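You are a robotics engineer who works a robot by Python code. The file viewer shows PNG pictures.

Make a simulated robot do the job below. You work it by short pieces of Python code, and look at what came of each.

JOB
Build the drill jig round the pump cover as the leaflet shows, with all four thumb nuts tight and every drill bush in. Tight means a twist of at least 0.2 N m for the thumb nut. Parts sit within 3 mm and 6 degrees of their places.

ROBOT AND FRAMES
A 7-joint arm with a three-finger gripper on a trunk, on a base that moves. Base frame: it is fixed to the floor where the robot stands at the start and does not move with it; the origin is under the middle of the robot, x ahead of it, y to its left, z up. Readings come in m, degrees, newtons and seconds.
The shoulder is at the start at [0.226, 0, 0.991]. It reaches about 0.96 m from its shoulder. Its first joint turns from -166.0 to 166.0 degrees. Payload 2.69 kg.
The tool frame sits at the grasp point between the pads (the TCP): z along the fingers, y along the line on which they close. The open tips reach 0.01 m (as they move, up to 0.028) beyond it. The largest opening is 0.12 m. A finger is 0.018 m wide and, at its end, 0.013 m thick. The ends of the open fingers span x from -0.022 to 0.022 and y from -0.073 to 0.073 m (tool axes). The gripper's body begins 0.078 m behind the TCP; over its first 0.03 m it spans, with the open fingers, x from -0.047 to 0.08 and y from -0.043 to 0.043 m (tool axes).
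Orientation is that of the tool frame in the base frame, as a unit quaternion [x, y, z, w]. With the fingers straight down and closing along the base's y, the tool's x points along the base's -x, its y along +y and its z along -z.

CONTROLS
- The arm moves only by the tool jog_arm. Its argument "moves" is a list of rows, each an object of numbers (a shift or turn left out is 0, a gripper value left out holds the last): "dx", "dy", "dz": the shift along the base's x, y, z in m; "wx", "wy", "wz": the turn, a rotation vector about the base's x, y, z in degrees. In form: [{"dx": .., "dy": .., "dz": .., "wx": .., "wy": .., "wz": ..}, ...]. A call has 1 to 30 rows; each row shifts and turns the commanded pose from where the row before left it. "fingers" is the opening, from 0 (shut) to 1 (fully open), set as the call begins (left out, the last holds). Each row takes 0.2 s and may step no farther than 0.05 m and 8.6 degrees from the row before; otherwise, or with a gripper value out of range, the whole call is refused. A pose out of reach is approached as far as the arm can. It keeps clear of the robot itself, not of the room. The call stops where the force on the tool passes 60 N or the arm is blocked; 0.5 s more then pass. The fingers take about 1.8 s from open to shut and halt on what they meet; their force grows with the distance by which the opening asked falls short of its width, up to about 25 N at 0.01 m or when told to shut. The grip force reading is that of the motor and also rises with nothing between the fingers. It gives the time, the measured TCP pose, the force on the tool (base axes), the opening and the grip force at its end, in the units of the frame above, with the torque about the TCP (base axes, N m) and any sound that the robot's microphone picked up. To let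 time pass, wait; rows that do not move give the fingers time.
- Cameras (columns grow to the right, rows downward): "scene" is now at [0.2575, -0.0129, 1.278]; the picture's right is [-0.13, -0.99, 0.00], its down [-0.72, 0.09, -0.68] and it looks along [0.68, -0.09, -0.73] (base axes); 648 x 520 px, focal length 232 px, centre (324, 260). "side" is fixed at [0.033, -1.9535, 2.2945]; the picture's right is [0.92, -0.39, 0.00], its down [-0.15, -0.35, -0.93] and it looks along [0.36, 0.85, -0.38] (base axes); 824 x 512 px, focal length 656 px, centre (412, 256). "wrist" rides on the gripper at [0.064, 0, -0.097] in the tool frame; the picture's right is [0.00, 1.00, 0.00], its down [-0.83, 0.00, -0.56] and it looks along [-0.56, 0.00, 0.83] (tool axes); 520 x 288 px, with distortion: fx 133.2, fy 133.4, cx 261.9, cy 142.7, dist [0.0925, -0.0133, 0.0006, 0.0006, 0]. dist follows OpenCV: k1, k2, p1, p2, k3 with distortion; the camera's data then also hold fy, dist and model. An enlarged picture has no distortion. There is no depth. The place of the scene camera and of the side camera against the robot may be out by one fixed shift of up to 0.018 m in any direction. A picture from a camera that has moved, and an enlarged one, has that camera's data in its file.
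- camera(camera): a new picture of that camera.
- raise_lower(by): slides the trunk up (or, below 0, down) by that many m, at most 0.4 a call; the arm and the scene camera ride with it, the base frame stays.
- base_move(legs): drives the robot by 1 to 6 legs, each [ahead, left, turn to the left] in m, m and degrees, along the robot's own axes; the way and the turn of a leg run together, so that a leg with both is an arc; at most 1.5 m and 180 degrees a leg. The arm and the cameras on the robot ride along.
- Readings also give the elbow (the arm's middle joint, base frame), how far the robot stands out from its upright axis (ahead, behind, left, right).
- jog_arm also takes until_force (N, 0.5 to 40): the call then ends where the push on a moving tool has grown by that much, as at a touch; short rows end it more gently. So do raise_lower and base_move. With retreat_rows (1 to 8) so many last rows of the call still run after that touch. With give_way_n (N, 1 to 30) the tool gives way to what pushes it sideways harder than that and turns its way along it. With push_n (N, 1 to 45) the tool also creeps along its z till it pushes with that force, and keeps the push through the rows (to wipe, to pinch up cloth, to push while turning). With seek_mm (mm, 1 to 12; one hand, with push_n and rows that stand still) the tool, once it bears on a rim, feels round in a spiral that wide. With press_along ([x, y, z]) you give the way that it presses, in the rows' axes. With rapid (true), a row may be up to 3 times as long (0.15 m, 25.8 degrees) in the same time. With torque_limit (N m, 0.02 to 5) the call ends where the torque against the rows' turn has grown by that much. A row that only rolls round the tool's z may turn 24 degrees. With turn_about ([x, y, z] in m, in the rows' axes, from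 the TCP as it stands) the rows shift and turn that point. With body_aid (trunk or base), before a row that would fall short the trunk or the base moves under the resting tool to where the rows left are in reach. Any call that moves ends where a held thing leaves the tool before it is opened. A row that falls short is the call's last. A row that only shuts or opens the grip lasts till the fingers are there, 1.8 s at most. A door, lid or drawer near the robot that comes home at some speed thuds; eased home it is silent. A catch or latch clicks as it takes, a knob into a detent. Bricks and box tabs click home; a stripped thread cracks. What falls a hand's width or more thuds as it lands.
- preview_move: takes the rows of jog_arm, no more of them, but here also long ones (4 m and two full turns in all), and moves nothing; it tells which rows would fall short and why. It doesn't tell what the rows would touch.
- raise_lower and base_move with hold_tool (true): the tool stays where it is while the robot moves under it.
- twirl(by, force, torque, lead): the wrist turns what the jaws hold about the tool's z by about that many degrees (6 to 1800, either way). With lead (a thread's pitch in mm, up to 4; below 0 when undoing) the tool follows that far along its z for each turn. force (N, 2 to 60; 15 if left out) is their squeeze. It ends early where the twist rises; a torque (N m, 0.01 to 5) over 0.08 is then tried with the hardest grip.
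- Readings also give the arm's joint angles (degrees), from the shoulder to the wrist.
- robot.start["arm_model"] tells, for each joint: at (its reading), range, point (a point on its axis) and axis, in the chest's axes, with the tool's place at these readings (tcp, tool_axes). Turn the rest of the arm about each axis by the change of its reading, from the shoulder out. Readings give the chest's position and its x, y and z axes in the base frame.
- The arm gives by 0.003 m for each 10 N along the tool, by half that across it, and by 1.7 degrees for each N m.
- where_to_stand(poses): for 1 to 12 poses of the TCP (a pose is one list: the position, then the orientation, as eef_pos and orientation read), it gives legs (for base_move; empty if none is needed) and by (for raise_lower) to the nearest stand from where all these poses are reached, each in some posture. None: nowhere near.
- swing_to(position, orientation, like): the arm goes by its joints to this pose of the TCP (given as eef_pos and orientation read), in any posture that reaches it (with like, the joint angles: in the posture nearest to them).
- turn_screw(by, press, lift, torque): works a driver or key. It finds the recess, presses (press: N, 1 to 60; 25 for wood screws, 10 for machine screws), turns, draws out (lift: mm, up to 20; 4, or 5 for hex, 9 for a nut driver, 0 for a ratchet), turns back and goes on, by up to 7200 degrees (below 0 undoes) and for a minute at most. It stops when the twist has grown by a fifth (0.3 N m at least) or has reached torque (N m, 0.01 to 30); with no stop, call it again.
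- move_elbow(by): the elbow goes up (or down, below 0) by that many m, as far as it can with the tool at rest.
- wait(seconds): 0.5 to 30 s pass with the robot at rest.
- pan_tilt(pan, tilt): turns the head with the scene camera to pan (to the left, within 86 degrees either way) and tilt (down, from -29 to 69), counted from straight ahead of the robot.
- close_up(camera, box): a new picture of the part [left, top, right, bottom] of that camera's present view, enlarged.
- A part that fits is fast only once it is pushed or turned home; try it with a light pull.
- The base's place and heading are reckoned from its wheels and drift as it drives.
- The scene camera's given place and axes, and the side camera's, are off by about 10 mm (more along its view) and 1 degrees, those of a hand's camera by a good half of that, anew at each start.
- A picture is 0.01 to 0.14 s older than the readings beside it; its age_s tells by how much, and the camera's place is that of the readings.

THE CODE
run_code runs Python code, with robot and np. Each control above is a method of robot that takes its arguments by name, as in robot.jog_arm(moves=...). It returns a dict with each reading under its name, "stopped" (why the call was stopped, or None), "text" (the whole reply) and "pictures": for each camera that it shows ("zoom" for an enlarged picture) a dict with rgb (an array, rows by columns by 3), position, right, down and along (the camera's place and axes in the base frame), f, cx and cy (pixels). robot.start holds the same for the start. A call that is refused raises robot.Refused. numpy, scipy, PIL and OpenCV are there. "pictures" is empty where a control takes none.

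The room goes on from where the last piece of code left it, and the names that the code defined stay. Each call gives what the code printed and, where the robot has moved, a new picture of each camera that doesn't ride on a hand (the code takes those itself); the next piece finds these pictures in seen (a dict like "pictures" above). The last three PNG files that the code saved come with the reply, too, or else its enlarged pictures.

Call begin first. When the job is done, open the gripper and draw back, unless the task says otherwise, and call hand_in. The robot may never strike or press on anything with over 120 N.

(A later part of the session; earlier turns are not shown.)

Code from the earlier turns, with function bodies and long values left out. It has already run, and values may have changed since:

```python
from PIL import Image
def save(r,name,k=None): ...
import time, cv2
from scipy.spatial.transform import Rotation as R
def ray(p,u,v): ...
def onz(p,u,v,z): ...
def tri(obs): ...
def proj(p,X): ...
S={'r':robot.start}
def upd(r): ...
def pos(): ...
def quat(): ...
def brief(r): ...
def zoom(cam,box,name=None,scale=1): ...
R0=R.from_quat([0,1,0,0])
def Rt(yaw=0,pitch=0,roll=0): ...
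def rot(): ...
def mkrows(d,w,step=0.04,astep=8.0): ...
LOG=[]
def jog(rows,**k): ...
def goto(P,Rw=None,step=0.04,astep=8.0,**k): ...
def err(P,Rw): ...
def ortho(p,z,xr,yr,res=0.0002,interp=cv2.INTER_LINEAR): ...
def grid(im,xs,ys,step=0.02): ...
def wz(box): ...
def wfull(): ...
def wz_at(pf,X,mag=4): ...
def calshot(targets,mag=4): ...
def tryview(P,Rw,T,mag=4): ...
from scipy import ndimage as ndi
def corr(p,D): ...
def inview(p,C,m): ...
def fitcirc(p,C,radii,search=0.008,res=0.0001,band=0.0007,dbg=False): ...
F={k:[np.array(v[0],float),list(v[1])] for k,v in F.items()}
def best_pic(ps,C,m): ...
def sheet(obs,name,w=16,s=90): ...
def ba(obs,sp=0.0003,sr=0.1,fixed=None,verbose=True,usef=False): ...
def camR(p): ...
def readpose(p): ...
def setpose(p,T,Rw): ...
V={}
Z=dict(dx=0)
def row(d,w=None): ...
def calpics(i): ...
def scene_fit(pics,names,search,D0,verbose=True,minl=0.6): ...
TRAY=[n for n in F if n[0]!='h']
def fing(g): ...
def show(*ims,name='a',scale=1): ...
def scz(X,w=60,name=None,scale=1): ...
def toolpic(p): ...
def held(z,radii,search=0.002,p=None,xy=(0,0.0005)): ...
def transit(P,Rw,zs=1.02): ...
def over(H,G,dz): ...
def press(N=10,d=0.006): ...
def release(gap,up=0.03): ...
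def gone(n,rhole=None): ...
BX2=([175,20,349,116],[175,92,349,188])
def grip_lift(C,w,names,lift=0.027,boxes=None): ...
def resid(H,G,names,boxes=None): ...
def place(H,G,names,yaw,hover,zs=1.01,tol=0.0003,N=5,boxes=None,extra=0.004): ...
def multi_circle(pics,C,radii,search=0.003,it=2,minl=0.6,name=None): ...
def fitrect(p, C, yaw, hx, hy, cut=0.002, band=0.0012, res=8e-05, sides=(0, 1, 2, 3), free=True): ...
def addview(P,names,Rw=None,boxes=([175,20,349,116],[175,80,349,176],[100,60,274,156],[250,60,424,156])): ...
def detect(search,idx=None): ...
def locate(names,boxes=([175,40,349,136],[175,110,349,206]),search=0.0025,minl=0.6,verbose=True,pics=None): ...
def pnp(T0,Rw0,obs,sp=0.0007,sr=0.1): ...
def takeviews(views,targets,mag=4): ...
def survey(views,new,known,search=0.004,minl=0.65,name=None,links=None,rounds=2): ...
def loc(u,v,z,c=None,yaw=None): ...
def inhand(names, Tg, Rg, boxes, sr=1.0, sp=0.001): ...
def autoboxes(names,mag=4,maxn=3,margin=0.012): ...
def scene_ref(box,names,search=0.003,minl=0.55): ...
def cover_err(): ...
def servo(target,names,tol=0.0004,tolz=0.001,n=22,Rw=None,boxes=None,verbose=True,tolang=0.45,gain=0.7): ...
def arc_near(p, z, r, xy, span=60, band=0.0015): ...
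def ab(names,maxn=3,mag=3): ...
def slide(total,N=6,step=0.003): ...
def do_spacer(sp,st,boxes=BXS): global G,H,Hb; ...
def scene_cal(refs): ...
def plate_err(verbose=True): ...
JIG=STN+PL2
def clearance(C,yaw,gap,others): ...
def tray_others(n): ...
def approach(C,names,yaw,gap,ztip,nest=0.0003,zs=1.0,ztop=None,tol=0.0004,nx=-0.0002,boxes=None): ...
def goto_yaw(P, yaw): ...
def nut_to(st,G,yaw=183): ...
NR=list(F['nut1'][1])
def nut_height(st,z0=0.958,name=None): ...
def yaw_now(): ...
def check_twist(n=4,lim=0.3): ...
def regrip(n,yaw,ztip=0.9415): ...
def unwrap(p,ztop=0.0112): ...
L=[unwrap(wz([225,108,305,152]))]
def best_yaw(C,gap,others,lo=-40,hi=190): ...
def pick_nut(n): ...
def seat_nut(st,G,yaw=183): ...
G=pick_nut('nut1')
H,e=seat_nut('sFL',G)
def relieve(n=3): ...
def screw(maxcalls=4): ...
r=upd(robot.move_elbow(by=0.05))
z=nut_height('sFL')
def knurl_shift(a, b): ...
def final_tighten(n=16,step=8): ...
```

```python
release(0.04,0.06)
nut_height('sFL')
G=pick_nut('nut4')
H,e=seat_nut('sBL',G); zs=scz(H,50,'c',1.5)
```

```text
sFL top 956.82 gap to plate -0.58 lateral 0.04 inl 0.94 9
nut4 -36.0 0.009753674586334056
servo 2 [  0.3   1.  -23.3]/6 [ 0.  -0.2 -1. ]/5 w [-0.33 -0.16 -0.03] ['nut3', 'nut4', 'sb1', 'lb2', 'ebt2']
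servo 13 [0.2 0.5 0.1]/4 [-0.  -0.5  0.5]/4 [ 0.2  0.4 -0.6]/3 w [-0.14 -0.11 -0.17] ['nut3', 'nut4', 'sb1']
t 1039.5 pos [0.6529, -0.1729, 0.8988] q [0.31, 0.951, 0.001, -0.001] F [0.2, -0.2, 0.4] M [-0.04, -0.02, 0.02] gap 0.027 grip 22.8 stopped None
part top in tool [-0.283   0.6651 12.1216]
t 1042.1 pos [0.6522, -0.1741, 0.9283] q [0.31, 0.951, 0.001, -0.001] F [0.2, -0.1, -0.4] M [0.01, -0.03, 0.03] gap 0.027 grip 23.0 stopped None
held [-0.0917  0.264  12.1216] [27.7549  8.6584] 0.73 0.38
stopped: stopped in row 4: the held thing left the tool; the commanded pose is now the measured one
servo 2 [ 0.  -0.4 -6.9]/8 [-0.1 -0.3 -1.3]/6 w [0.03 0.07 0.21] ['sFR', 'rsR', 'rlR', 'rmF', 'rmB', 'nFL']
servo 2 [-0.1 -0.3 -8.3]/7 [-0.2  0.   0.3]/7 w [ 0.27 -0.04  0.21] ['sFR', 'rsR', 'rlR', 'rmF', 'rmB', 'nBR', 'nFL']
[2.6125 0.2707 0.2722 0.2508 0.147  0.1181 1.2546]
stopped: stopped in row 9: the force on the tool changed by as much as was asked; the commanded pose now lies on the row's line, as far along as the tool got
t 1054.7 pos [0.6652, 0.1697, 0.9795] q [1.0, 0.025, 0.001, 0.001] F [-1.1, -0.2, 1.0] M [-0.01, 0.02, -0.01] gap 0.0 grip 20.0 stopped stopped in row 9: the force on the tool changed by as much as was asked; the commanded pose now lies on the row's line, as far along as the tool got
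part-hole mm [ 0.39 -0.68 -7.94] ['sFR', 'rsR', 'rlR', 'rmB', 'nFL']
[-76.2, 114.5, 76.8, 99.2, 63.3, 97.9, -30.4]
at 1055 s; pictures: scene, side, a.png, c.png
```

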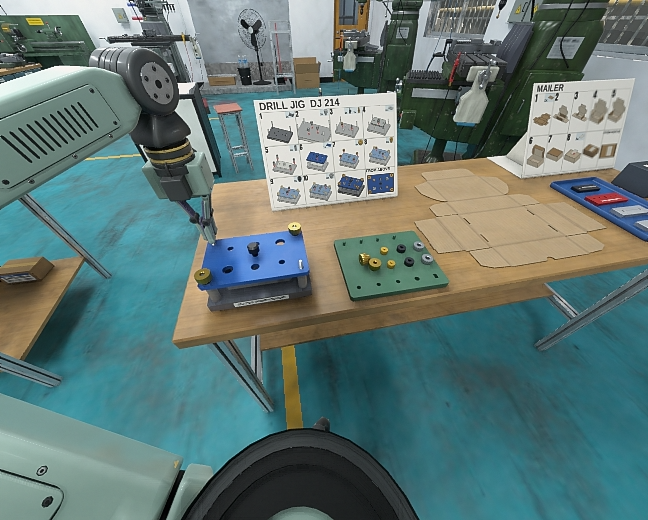

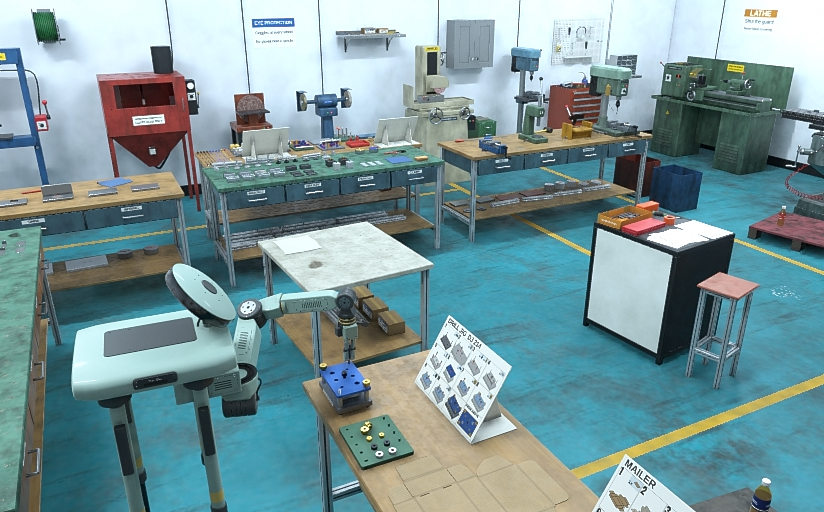

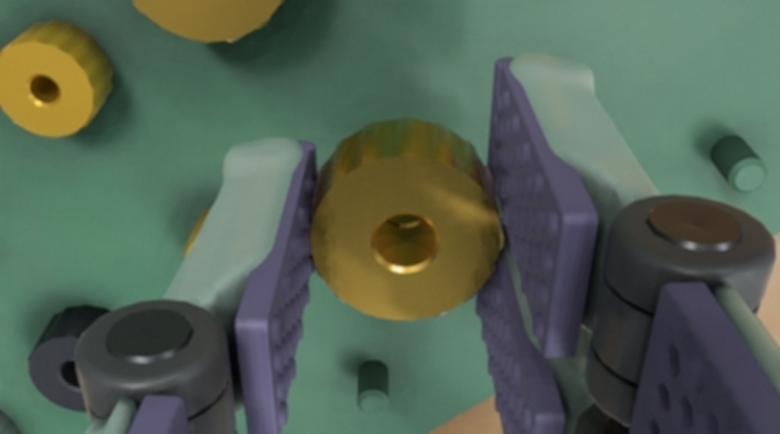

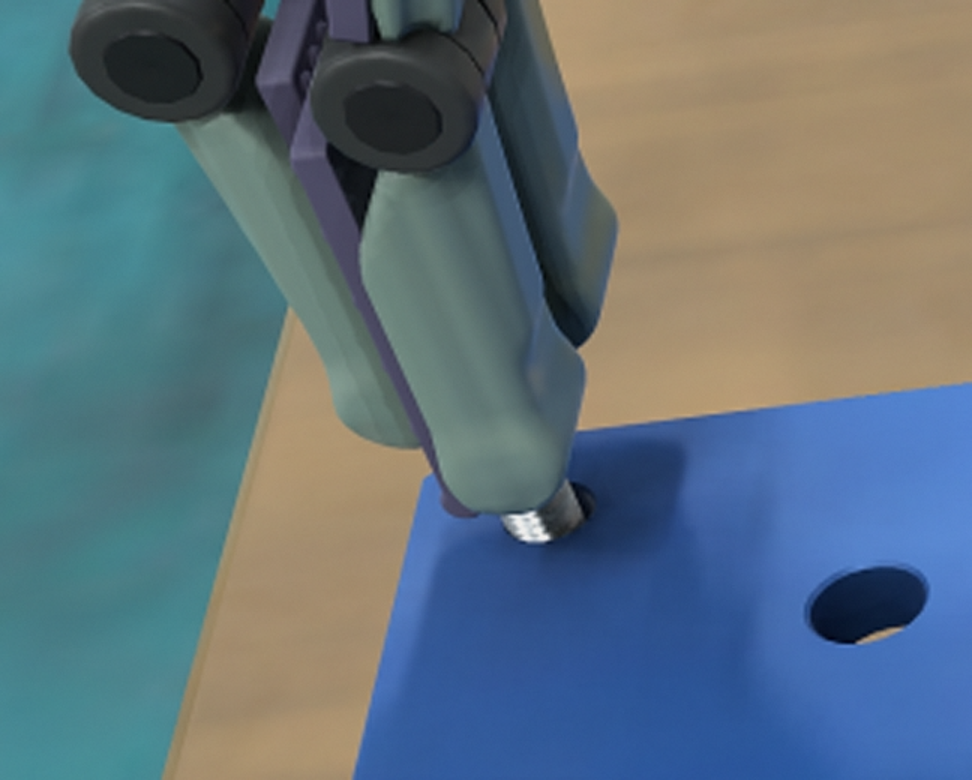

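```python
for rows,k,r in LOG[-22:]:
    print(len(rows),{a:round(float(b),4) for a,b in rows[0].items()},k,r['t'],r['eef_pos'],r['finger_gap'],r['grip_force'],r['force'],r['stopped'],[ (a,r[a]) for a in r if a not in ('stopped','t','eef_pos','orientation','force','moment','finger_gap','grip_force','joint angles','elbow','trunk travel left (down, up)','robot x, y, heading','stands out','chest position','chest axes','head pan, tilt','mean force',"joints allow a turn about the tool's z of")])
r=jog([row([0,0,0.01])]*5)
zs=zoom('scene',[330,222,456,312],'a',2); zs=scz([0.63,-0.16,0.88],45,'b',1.5)
```

```text
2 {'dx': -0.0003, 'dy': -0.0002, 'dz': 0.0, 'wx': 0.0, 'wy': 0.0, 'wz': 0.0} {} 1032.5 [0.6535, -0.173, 0.8987] 0.0355 0.0 [-0.3, -0.1, -0.8] None []
2 {'dx': -0.0004, 'dy': -0.0003, 'dz': 0.0, 'wx': 0.0, 'wy': 0.0, 'wz': 0.0} {} 1033.1 [0.652, -0.1726, 0.8972] 0.0355 0.0 [0.3, -0.2, -0.4] None []
2 {'dx': 0.0003, 'dy': -0.0004, 'dz': 0.0, 'wx': 0.0, 'wy': 0.0, 'wz': 0.0} {} 1033.6 [0.6525, -0.1734, 0.899] 0.0355 0.0 [0.8, 0.3, -1.1] None []
2 {'dx': -0.0002, 'dy': 0.0003, 'dz': 0.0, 'wx': -0.0553, 'wy': -0.0275, 'wz': 0.0132} {} 1034.1 [0.6526, -0.1734, 0.899] 0.0355 0.0 [-0.5, -0.4, -0.3] None []
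2 {'dx': -0.0003, 'dy': 0.0003, 'dz': 0.0, 'wx': 0.0, 'wy': 0.0, 'wz': 0.0} {} 1034.6 [0.6539, -0.1729, 0.8984] 0.0355 0.0 [-0.7, 0.2, 0.2] None []
2 {'dx': -0.0004, 'dy': -0.0004, 'dz': 0.0, 'wx': 0.0, 'wy': 0.0, 'wz': 0.0} {} 1035.1 [0.6539, -0.173, 0.8983] 0.0355 0.0 [0.1, 0.6, 0.2] None []
2 {'dx': -0.0004, 'dy': -0.0003, 'dz': 0.0, 'wx': -0.0606, 'wy': -0.0126, 'wz': -0.0096} {} 1035.6 [0.6544, -0.1731, 0.8989] 0.0355 0.1 [0.1, -0.5, -0.1] None []
2 {'dx': -0.0003, 'dy': 0.0004, 'dz': 0.0, 'wx': 0.0, 'wy': 0.0, 'wz': 0.0} {} 1036.2 [0.6518, -0.1722, 0.899] 0.0355 0.1 [-0.3, 0.5, -0.2] None []
2 {'dx': 0.0006, 'dy': -0.0005, 'dz': 0.0, 'wx': 0.0, 'wy': 0.0, 'wz': 0.0} {} 1036.7 [0.6518, -0.173, 0.8987] 0.0355 0.0 [0.8, 1.2, -0.2] None []
2 {'dx': 0.0001, 'dy': 0.0004, 'dz': 0.0, 'wx': 0.0325, 'wy': 0.0129, 'wz': 0.0213} {} 1037.2 [0.6528, -0.1728, 0.8982] 0.0355 0.0 [0.1, -0.2, 0.9] None []
2 {'dx': -0.0, 'dy': -0.0004, 'dz': 0.0004, 'wx': 0.0, 'wy': 0.0, 'wz': 0.0} {} 1037.7 [0.6529, -0.1729, 0.8988] 0.0355 0.1 [0.0, -0.1, -0.3] None []
1 {'dx': 0.0} {'fingers': 0.20833333333333334} 1038.3 [0.6529, -0.1729, 0.8988] 0.027 4.7 [0.0, 0.5, 0.2] None []
3 {'dx': 0.0} {'fingers': 0} 1039.5 [0.6529, -0.1729, 0.8988] 0.027 22.8 [0.2, -0.2, 0.4] None []
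6 {'dx': 0.0, 'dy': 0.0, 'dz': 0.003} {} 1040.8 [0.654, -0.1745, 0.9119] 0.027 23.5 [0.6, 0.1, -0.4] None []
6 {'dx': 0.0, 'dy': 0.0, 'dz': 0.0045, 'wx': 0.0, 'wy': 0.0, 'wz': 0.0} {} 1042.1 [0.6522, -0.1741, 0.9283] 0.027 23.0 [0.2, -0.1, -0.4] None []
4 {'dx': 0.0, 'dy': 0.0, 'dz': 0.0254, 'wx': 0.0, 'wy': 0.0, 'wz': 0.0} {} 1043.9 [0.6511, -0.1735, 1.0321] 0.0 20.8 [-0.5, -0.7, -0.1] stopped in row 4: the held thing left the tool; the commanded pose is now the measured one [('stopped in row 4', 'the held thing left the tool; the commanded pose is now the measured one')]
14 {'dx': 0.0005, 'dy': 0.0123, 'dz': -0.0001, 'wx': -0.0019, 'wy': -0.0134, 'wz': 7.8253} {} 1047.1 [0.6577, -0.0, 1.0298] 0.0 20.5 [0.2, -0.4, 0.7] None []
14 {'dx': 0.0006, 'dy': 0.0121, 'dz': 0.0, 'wx': -0.0005, 'wy': 0.0191, 'wz': 7.8157} {} 1050.2 [0.6674, 0.1692, 1.0292] 0.0 20.3 [0.3, -0.1, 0.2] None []
3 {'dx': -0.0006, 'dy': 0.0002, 'dz': -0.0084, 'wx': 0.1155, 'wy': -0.0352, 'wz': -0.1837} {} 1051.4 [0.6654, 0.1704, 1.004] 0.0 20.2 [0.1, 0.1, -0.7] None []
2 {'dx': 0.0, 'dy': -0.0003, 'dz': -0.0069, 'wx': -0.4145, 'wy': 0.0, 'wz': 0.0} {} 1052.0 [0.6642, 0.1712, 0.9982] 0.0 20.2 [0.4, -0.5, 0.0] None []
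2 {'dx': -0.0001, 'dy': -0.0002, 'dz': -0.0083, 'wx': 0.0, 'wy': 0.0, 'wz': 0.0} {} 1052.5 [0.6646, 0.1702, 0.9906] 0.0 20.8 [-0.9, 0.1, -0.5] None []
16 {'dx': 0.0, 'dy': 0.0, 'dz': -0.0015, 'wx': 0.0, 'wy': 0.0, 'wz': 0.0} {'until_force': 4} 1054.7 [0.6652, 0.1697, 0.9795] 0.0 20.0 [-1.1, -0.2, 1.0] stopped in row 9: the force on the tool changed by as much as was asked; the commanded pose now lies on the row's line, as far along as the tool got [('stopped in row 9', "the force on the tool changed by as much as was asked; the commanded pose now lies on the row's line, as far along as the tool got")]
at 1056 s; pictures: scene, side, a.png, b.png
```

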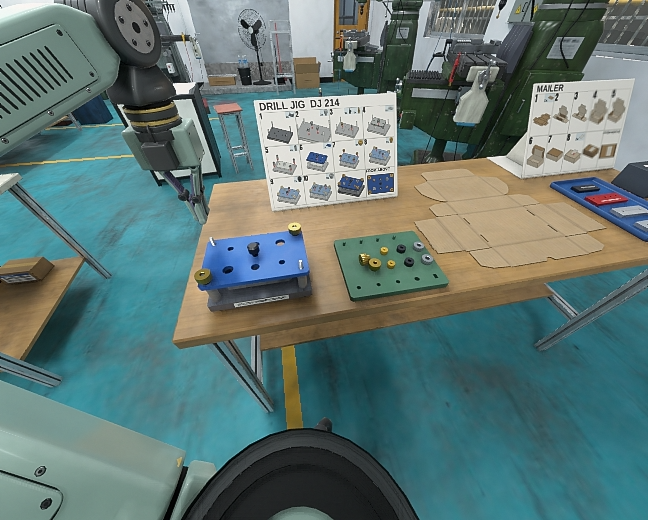

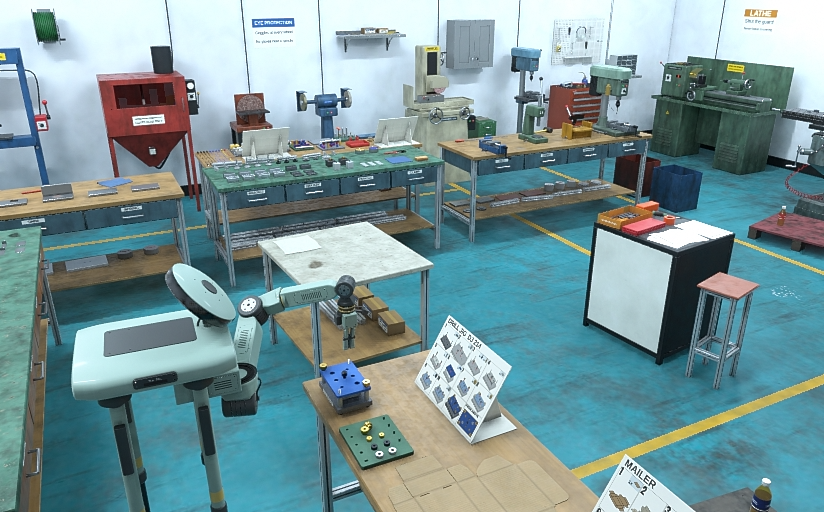

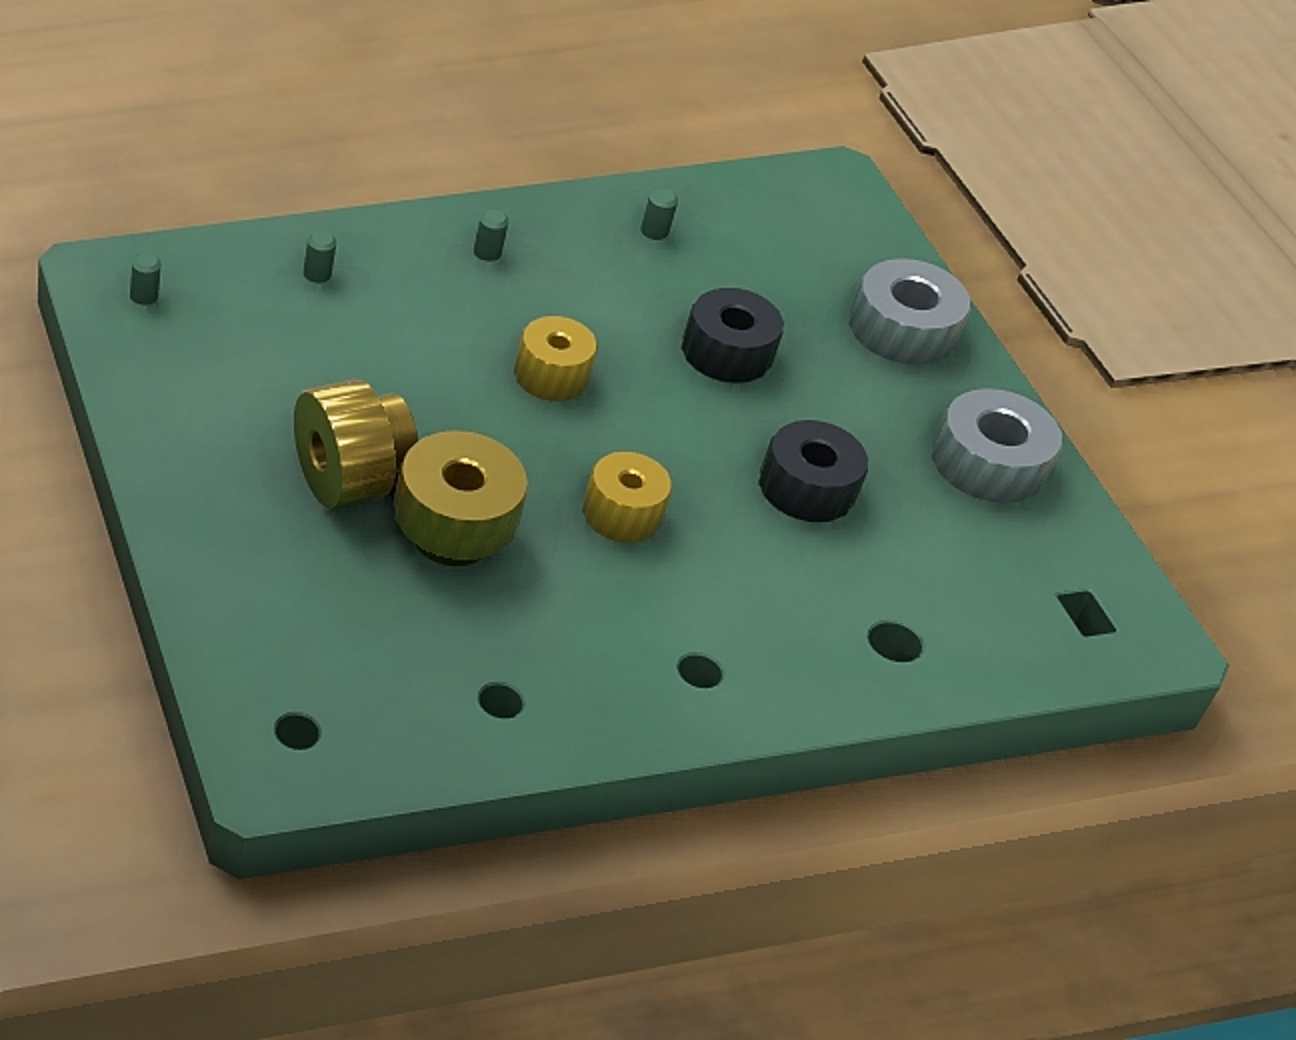

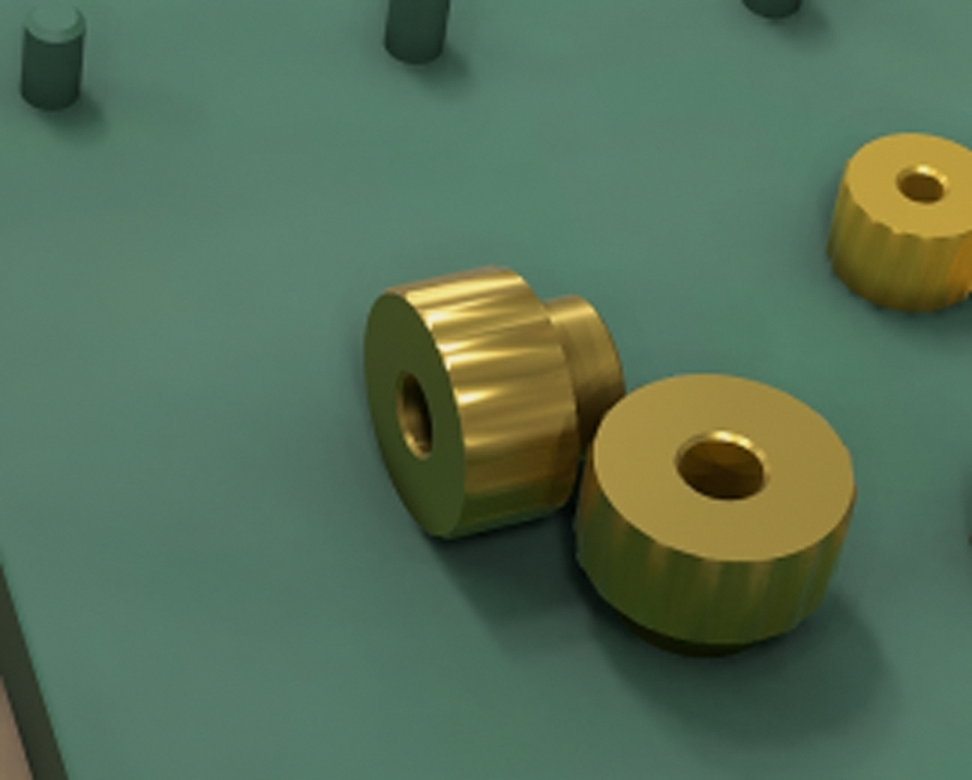

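```python
class Lost(Exception): pass
def jog(rows,**k):
    r=upd(robot.jog_arm(moves=[{a:float(b) for a,b in x.items()} for x in rows],**k))
    LOG.append((rows,k,{a:b for a,b in r.items() if a not in('pictures','text')}))
    for key in r:
        if 'out of reach' in key or 'sound' in key or 'heard' in key: print('!!',key,r[key])
    if r['stopped']:
        print('stopped:',r['stopped'][:75])
        if 'as much as was asked' not in r['stopped'] and 'amount asked' not in r['stopped']: raise Lost(r['stopped'])
    return r
jog([Z],fingers=fing(0.11))
goto_yaw([0.66,-0.15,1.02],170)
tg=[np.array([0.63,-0.16,0.88])]+[F[n][0] for n in ('sb1','sb2','mb1','mb2','lb1','lb2','ebt1','ebt2','ebt3')]
VN=takeviews([([0.66,-0.16,0.98],Rt(170)),([0.63,-0.11,0.96],Rt(90)),([0.63,-0.19,0.96],Rt(90)),([0.68,-0.16,0.96],Rt(0)),([0.60,-0.16,0.96],Rt(0)),([0.62,-0.12,0.96],Rt(-65))],tg,mag=4)
old={n:F[n][0].copy() for n in TRAY}
ob=survey(VN,['nut3','sb1','sb2','mb1','mb2','lb1','lb2'],['ebt1','ebt2','ebt3','erp'],search=0.005)
print({n:((F[n][0]-old[n])*1000).round(1) for n in TRAY}); print(S['r']['joint angles'])
VNp=[[setpose(p,*v['pose']) for p in v['zs']] for v in VN]
L=[]
for ps in VNp:
    im,xs,ys=ortho(ps[0],0.880,(0.59,0.665),(-0.2,-0.125),0.00018,cv2.INTER_CUBIC); L.append(grid(im,xs,ys,0.01))
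Image.fromarray(np.vstack([np.hstack(L[:3]),np.hstack(L[3:])])).save('a.png')
```

```text
nut3 [ 608.75 -179.1   887.42] [27.31  9.41] [0.04, 0.01, 0.02, 0.1, 0.02, 0.03]
sb1 [ 610.15 -219.87  878.39] [17.37  5.51] [0.04, 0.03, 0.1, 0.06, 0.02]
sb2 [ 656.24 -217.96  878.39] [17.38  5.54] [0.05, 0.07, 0.1, 0.05, 0.04]
mb1 [ 611.99 -264.95  878.06] [21.54  7.89] [0.18, 0.04, 0.08, 0.11]
mb2 [ 658.12 -262.91  878.13] [21.46  7.83] [0.06, 0.14, 0.06, 0.1]
lb1 [ 613.96 -310.31  878.2 ] [25.32 11.49] [0.57, 0.03, 0.01, 0.03]
lb2 [ 660.16 -308.96  878.47] [25.26 11.47] [0.03, 0.04, 0.04]
ebt1 [ 560.33 -131.62  866.13] [9.03] [0.08, 0.04, 0.0, 0.02, 0.04]
ebt2 [ 562.18 -176.68  866.06] [9.06] [0.0, 0.04, 0.07, 0.03, 0.03]
ebt3 [ 564.06 -221.73  866.08] [9.04] [0.07, 0.05, 0.06, 0.02]
erp [ 565.94 -266.86  866.  ] [11.] [0.12, 0.06, 0.01]
{'nut3': array([-0.1, -0.1,  0.2]), 'sb1': array([-0. , -0. ,  0.2]), 'sb2': array([-0. , -0. ,  0.2]), 'mb1': array([-0.1, -0.1,  0. ]), 'mb2': array([-0. ,  0. ,  0.1]), 'lb1': array([ 0.1, -0.3, -0. ]), 'lb2': array([ 0. , -0. ,  0.3]), 'ebt1': array([0., 0., 0.]), 'ebt2': array([0., 0., 0.]), 'ebt3': array([0., 0., 0.]), 'erp': array([0., 0., 0.])}
[-41.7, 102.3, 66.5, 113.0, 68.8, 105.8, 168.1]
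at 1073 s; pictures: scene, side, a.png
```

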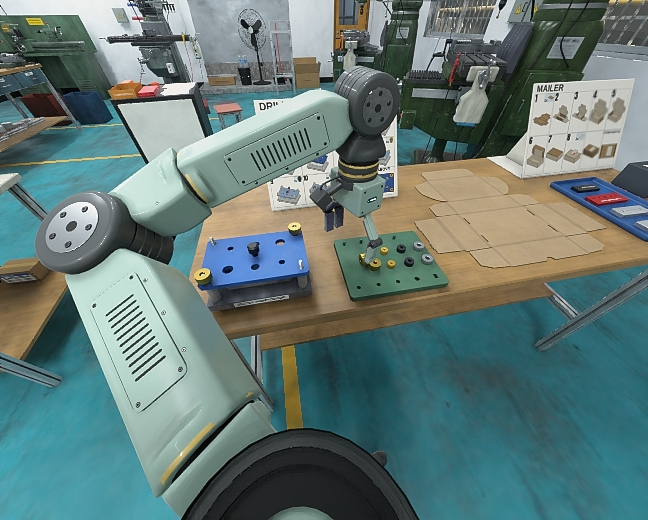

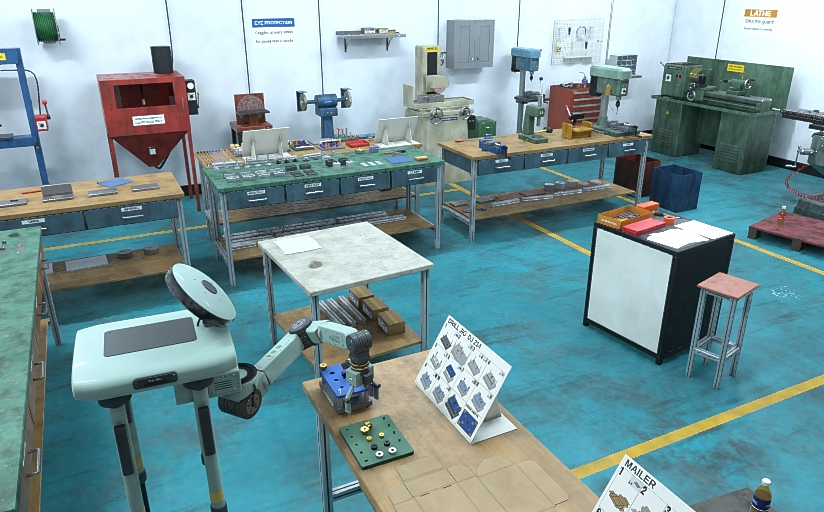

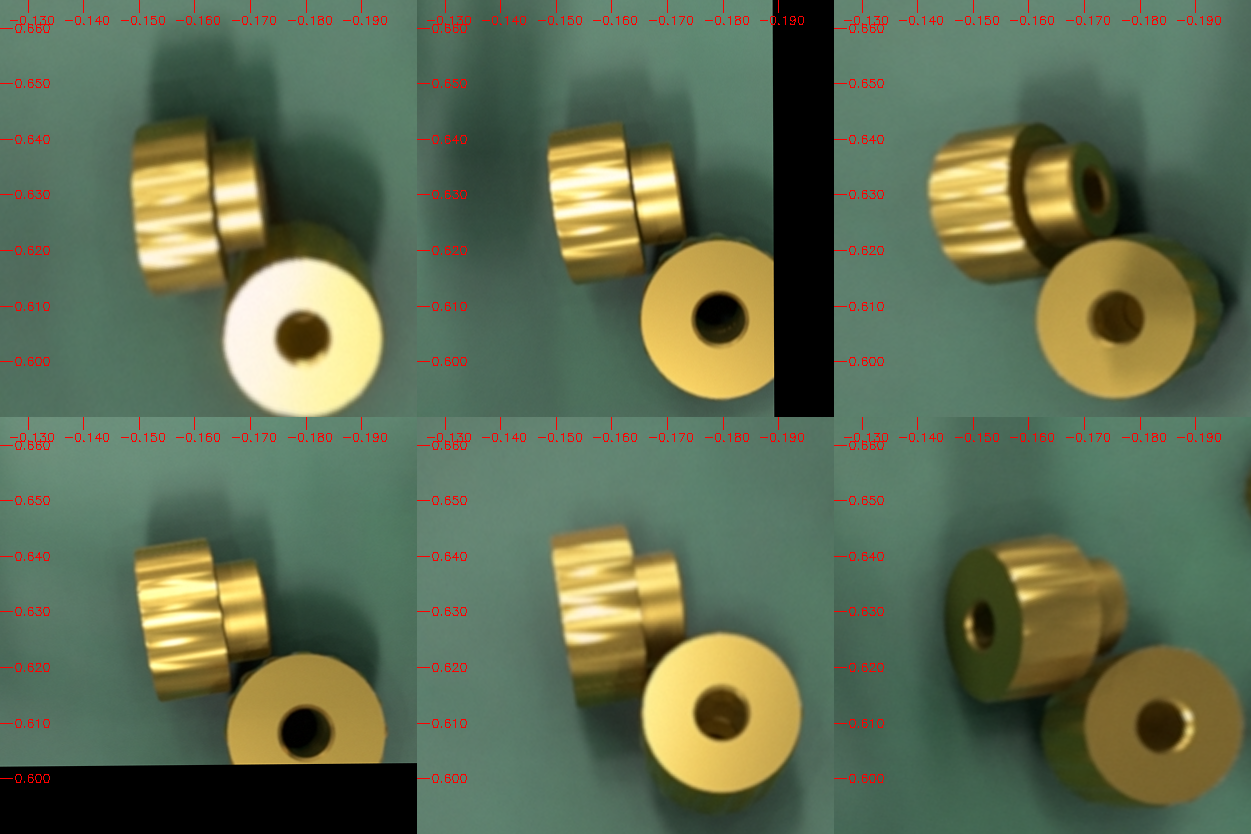

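```python
def Rh_(az,tilt=90):
    # hand pointing along azimuth az (deg), tilted 'tilt' from straight down, camera on top
    return R.from_euler('z',az,degrees=True)*R.from_euler('y',-tilt,degrees=True)*R0
print(Rh_(-53).as_matrix())
def prev(seq):
    p,Rc=pos(),rot(); rows=[]
    for P,Rw in seq:
        d=np.array(P)-p; w=(Rw*Rc.inv()).as_rotvec(degrees=True); rows.append({k:float(v) for k,v in row(d,w).items()}); p,Rc=np.array(P),Rw
    return robot.preview_move(moves=rows)['text']
for y in (-70,-75,-81): print(y,prev([([0.6285,-0.158,0.93],Rt(y)),([0.6285,-0.158,0.895],Rt(y))]))
for az in (-45,-55,-65,-80):
    zt=Rh_(az).apply([0,0,1]); P=np.array([0.6654,0.1696,0.955])-0.015*zt
    print(az,prev([([0.63,-0.158,1.03],Rt(-60)),([0.63,-0.1,1.08],Rh_(az,45)),([0.65,0.05,1.08],Rh_(az,90)),([P[0],P[1],1.05],Rh_(az,90)),(P,Rh_(az,90))]))
LY=[(np.array([0.6285,-0.158])+a*np.array([0.987,0.16])+b*np.array([0.16,-0.987]),0.002) for a in (-0.012,-0.006,0,0.006,0.012) for b in (-0.0045,0.0045)]+[(np.array([0.6285,-0.158])+a*np.array([0.987,0.16])+0.0125*np.array([0.16,-0.987]),0.002) for a in (-0.007,0,0.007)]
print({y:round(clearance(F['nut3'][0],y,0.036,tray_others('nut3')+LY)*1000,1) for y in range(-60,200,10)})
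```

```text
[[-0.      0.7986  0.6018]
 [ 0.      0.6018 -0.7986]
 [-1.      0.     -0.    ]]
-70 every row is in reach
-75 every row is in reach
-81 would fall short: row 1, 2 (row 1: joint 6, 7 at its end (1 is at the shoulder); short by 0.021 m and 7.0 degrees; another posture of the arm reaches the last pose; with body_aid the robot looks for a place from which the rows are in reach)
-45 would fall short: row 3, 4, 5 (row 3: joint 7 at its end (1 is at the shoulder); short by 0.051 m and 16.0 degrees; another posture of the arm reaches the last pose; with body_aid the robot looks for a place from which the rows are in reach)
-55 would fall short: row 3, 4, 5 (row 3: joint 7 at its end (1 is at the shoulder); short by 0.095 m and 28.0 degrees; another posture of the arm reaches the last pose; with body_aid the robot looks for a place from which the rows are in reach)
-65 would fall short: row 3, 4, 5 (row 3: joint 6, 7 at its end (1 is at the shoulder); short by 0.133 m and 39.0 degrees; another posture of the arm reaches the last pose; with body_aid the robot looks for a place from which the rows are in reach)
-80 would fall short: row 2, 3, 4, 5 (row 2: joint 6, 7 at its end (1 is at the shoulder); short by 0.03 m and 19.0 degrees; another posture of the arm reaches the last pose; with body_aid the robot looks for a place from which the rows are in reach)
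{-60: np.float64(-2.0), -50: np.float64(-2.0), -40: np.float64(-2.0), -30: np.float64(-2.0), -20: np.float64(-2.0), -10: np.float64(-2.0), 0: np.float64(-2.0), 10: np.float64(-2.0), 20: np.float64(-2.0), 30: np.float64(-0.9), 40: np.float64(2.5), 50: np.float64(6.3), 60: np.float64(7.6), 70: np.float64(4.2), 80: np.float64(0.9), 90: np.float64(-2.0), 100: np.float64(-2.0), 110: np.float64(-2.0), 120: np.float64(-2.0), 130: np.float64(-2.0), 140: np.float64(-4.2), 150: np.float64(-5.9), 160: np.float64(-2.7), 170: np.float64(-2.0), 180: np.float64(-2.0), 190: np.float64(-0.3)}
at 1073 s; pictures: scene, side
```

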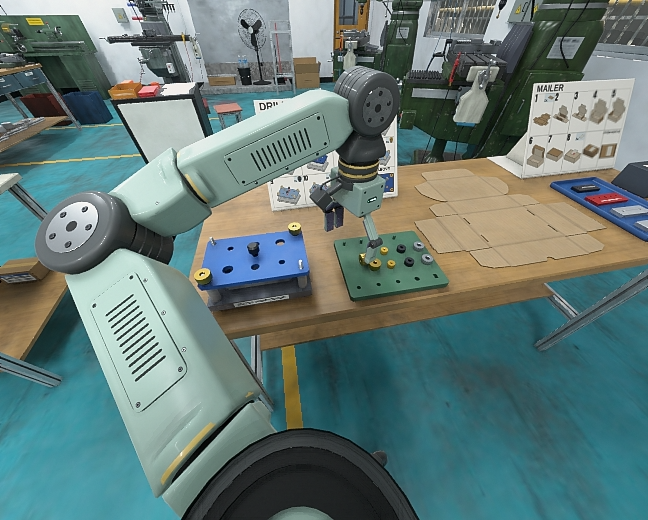

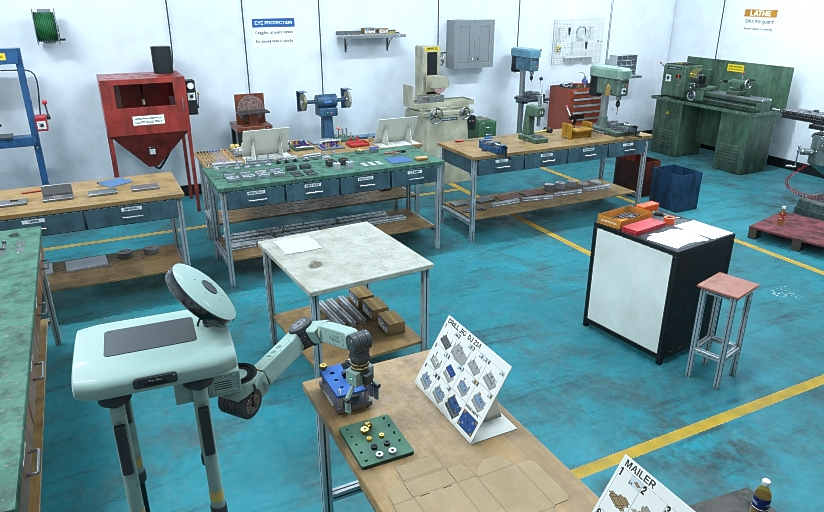

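```python
def Rh_(az,tilt=90):
    return R.from_euler('z',az,degrees=True)*R.from_euler('y',-tilt,degrees=True)*R.from_euler('z',180,degrees=True)*R0
print(Rh_(-53).as_matrix())
for az in (-40,-50,-60,-70):
    zt=Rh_(az).apply([0,0,1]); P=np.array([0.6654,0.1696,0.955])-0.015*zt
    print(az,prev([([0.63,-0.158,1.03],Rt(0)),([0.65,0.05,1.04],Rh_(az,0)),([P[0],P[1],1.06],Rh_(az,45)),([P[0],P[1],1.05],Rh_(az,90)),(P,Rh_(az,90))]))
```

```text
[[ 0.     -0.7986  0.6018]
 [-0.     -0.6018 -0.7986]
 [ 1.     -0.     -0.    ]]
-40 every row is in reach
-50 every row is in reach
-60 every row is in reach
-70 every row is in reach
at 1073 s; pictures: scene, side
```

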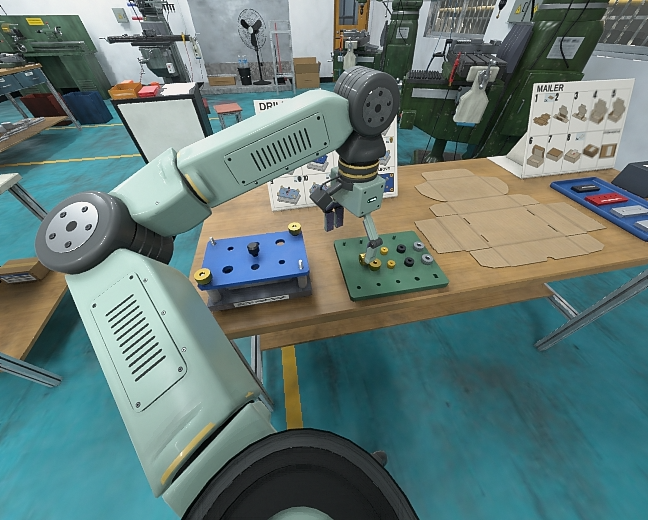

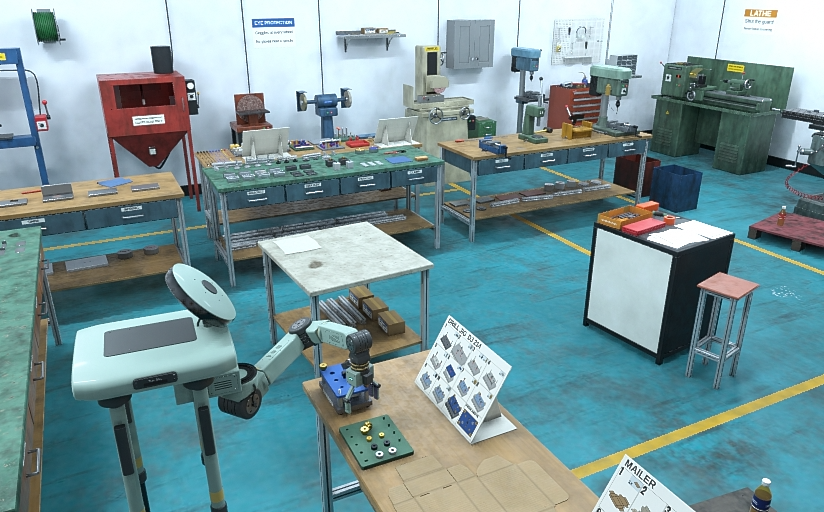

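```python
goto_yaw([0.62,-0.1,1.06],0)
F['nFL'][0][2]=0.9575
old={n:F[n][0].copy() for n in JIG}
tg=[F[n][0] for n in JIG]
VQ=takeviews([([0.60,0.08,1.06],Rt(0)),([0.67,0.08,1.04],Rt(0)),([0.62,0.02,1.05],Rt(90)),([0.62,0.13,1.04],Rt(90)),([0.64,0.08,1.05],Rt(170)),([0.58,0.08,1.04],Rt(170))],tg,mag=4)
ob=survey(VQ,[n for n in JIG if n not in('sBL','sFR')],['sBL','sFR'],search=0.002,name='a')
print({n:((F[n][0]-old[n])*1000).round(2) for n in JIG})
print([((v['pose'][0]-readpose(v['full'])[0])*1000).round(1) for v in VQ])
print([R.from_matrix(v['pose'][1]@readpose(v['full'])[1].T).as_rotvec(degrees=True).round(2) for v in VQ])
```

```text
rsL [646.12 131.96 936.16] [12.35] [0.04, 0.0, 0.09, 0.11, 0.11, 0.06]
rsR [591.64  24.97 936.29] [12.19] [0.03, 0.06, 0.04, 0.07, 0.06]
rlL [586.15 128.67 936.4 ] [20.34] [0.1, 0.03, 0.14, 0.1, 0.05, 0.01]
rlR [651.54  28.13 936.17] [20.32] [0.02, 0.02, 0.13, 0.06, 0.02]
rmF [585.84  76.71 936.33] [16.32] [0.07, 0.08, 0.02, 0.04, 0.2, 0.04]
rmB [651.9   80.16 936.15] [16.4] [0.06, 0.04, 0.06, 0.04, 0.07, 0.1]
nBR [675.46  -6.2  957.18] [27.18  7.84] [0.01, 0.02, 0.04, 0.05]
nFL [561.64 163.54 957.59] [27.24  9.36] [0.04, 0.08, 0.01, 0.07, 0.03]
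sBL [665.44 169.55 954.8 ] [5.56] [0.07, 0.05, 0.06, 0.05, 0.03, 0.06]
sFR [571.59 -12.06 954.8 ] [5.59] [0.07, 0.04, 0.02]
{'sBL': array([0., 0., 0.]), 'sFR': array([0., 0., 0.]), 'rsL': array([ 0.66,  0.18, -0.12]), 'rsR': array([ 0.2 ,  0.4 , -0.17]), 'rlL': array([ 0.68,  0.36, -0.13]), 'rlR': array([ 0.21,  0.16, -0.13]), 'rmF': array([ 0.42,  0.41, -0.17]), 'rmB': array([ 0.45,  0.13, -0.13]), 'nBR': array([ 0.04, -0.03, -0.32]), 'nFL': array([ 0.03, -0.11,  0.09])}
[array([-0.9, -0.3, -0.1]), array([ 0.9,  1.2, -0.2]), array([-1.1,  1.4,  0.3]), array([ 1.2,  1.5, -0.5]), array([0.5, 0.4, 0.5]), array([0.8, 1.4, 0.3])]
[array([ 0.04, -0.02, -0.14]), array([ 0.02, -0.06,  0.04]), array([ 0.04,  0.02, -0.  ]), array([ 0.06, -0.04, -0.02]), array([-0.01,  0.04, -0.08]), array([ 0.09, -0.02, -0.08])]
at 1087 s; pictures: scene, side, a.png
```

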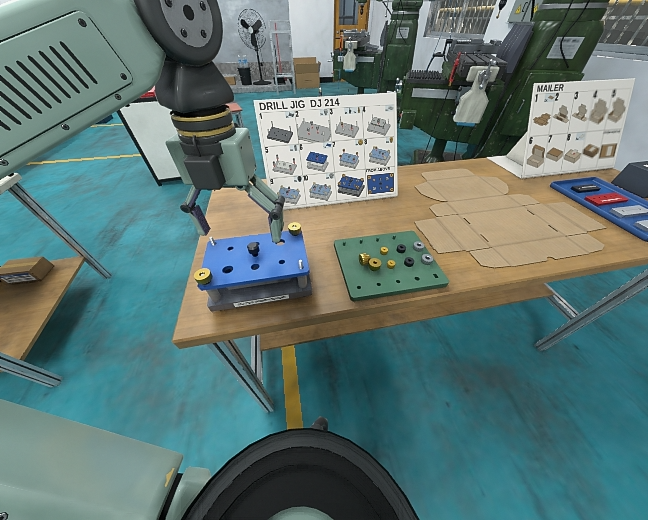

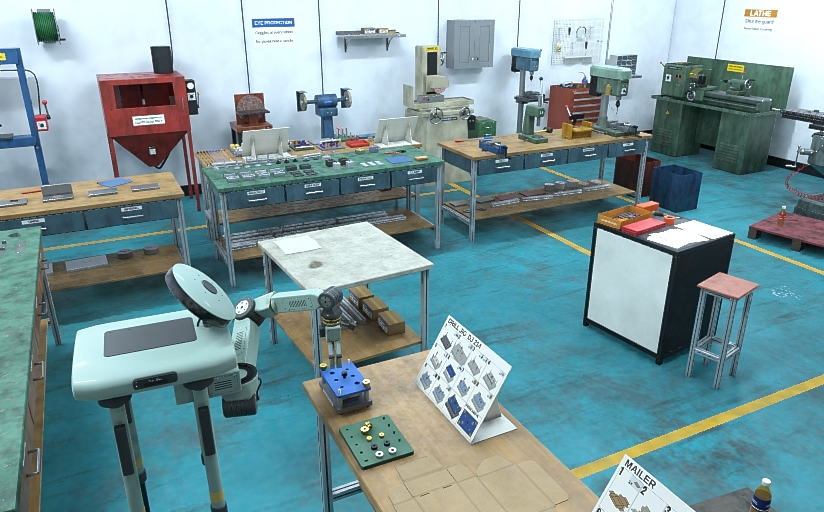

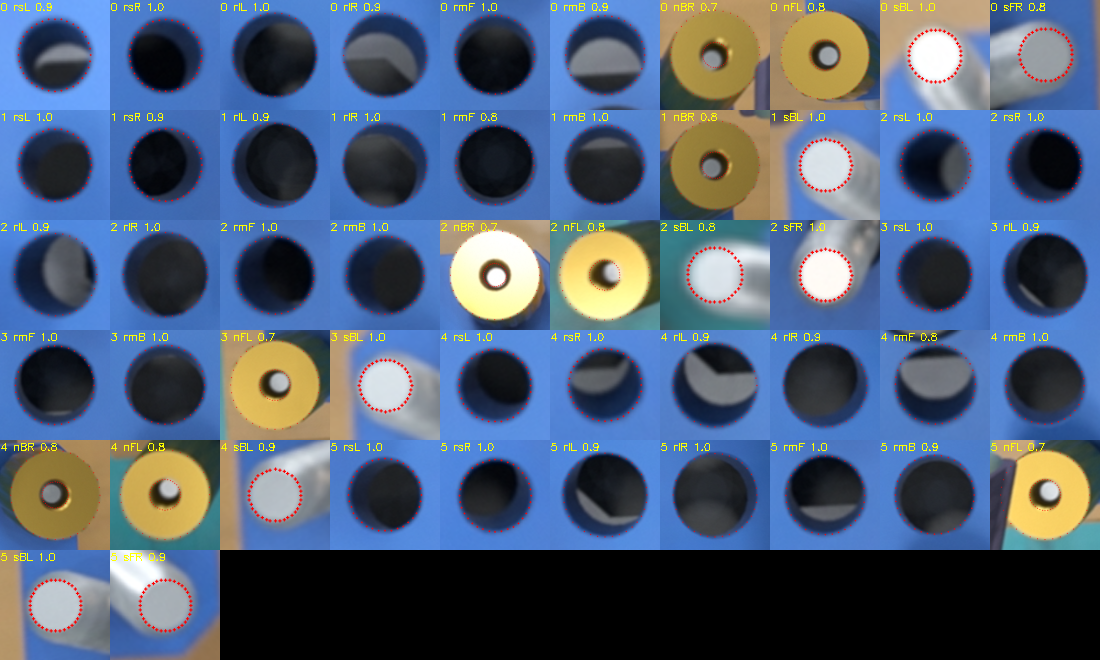

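```python
C=F['nut3'][0].copy(); away=np.array([-0.7,-0.7,0])
jog([Z],fingers=fing(0.045))
goto_yaw([C[0],C[1],1.04],56)
e=approach(C+away*0.0004,TRAY,56,0.036,0.8700,nest=0.0002,nx=-0.0003,zs=1.03,tol=0.00035)
show(*V['ps'],name='b',scale=1.5)
assert e is not None and np.hypot(*e[:2])<0.0007
r=jog([Z],fingers=fing(0.025)); r=jog([Z,Z,Z],fingers=0); brief(r)
locate(TRAY,BX2,verbose=False); g=V['R'].T@(C-V['T']); print(g*1000)
r=jog([row(away*0.0015+[0,0,0.0008])]*3+[Z]); brief(r)
r=jog([row([0,0,0.003])]*10+[Z,Z]); brief(r); gone('nut3')
p=wz([200,95,324,164]); o=held(g[2],NR,p=p); show(p,name='a',scale=1.5)
G=np.array([o['X'][0],o['X'][1]-0.0001,g[2]+0.021])
```

```text
servo 4 [ 0.7 -1.3  0.8]/6 [-1.   0.2  0.6]/7 [-0.1 -0.2  0.8]/6 w [-0.22 -0.11  0.13] ['nut3', 'sb1', 'sb2', 'ebt1', 'ebt2', 'ebt3']
servo 2 [ 0.   1.1 -1.3]/5 [-0.2  0.  -0.3]/5 w [-0.17 -0.03  0.15] ['nut3', 'sb1', 'sb2', 'ebt2', 'ebt3']
t 1100.7 pos [0.6074, -0.1795, 0.8986] q [-0.469, 0.883, 0.003, 0.0] F [0.0, -0.3, -0.2] M [0.0, -0.02, 0.0] gap 0.0269 grip 22.7 stopped None
[-0.6921  0.303  10.2896]
t 1101.6 pos [0.6041, -0.1812, 0.8991] q [-0.468, 0.884, 0.002, -0.001] F [0.9, -0.8, -0.1] M [-0.02, 0.03, 0.05] gap 0.0269 grip 23.4 stopped None
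t 1104.1 pos [0.6058, -0.183, 0.93] q [-0.468, 0.884, 0.002, 0.0] F [0.6, 0.4, -1.1] M [0.0, 0.0, -0.05] gap 0.0269 grip 23.3 stopped None
held [-0.686  -0.0099 10.2896] [27.2122  9.752 ] 0.95 0.83
at 1104 s; pictures: scene, side, b.png, a.png
```

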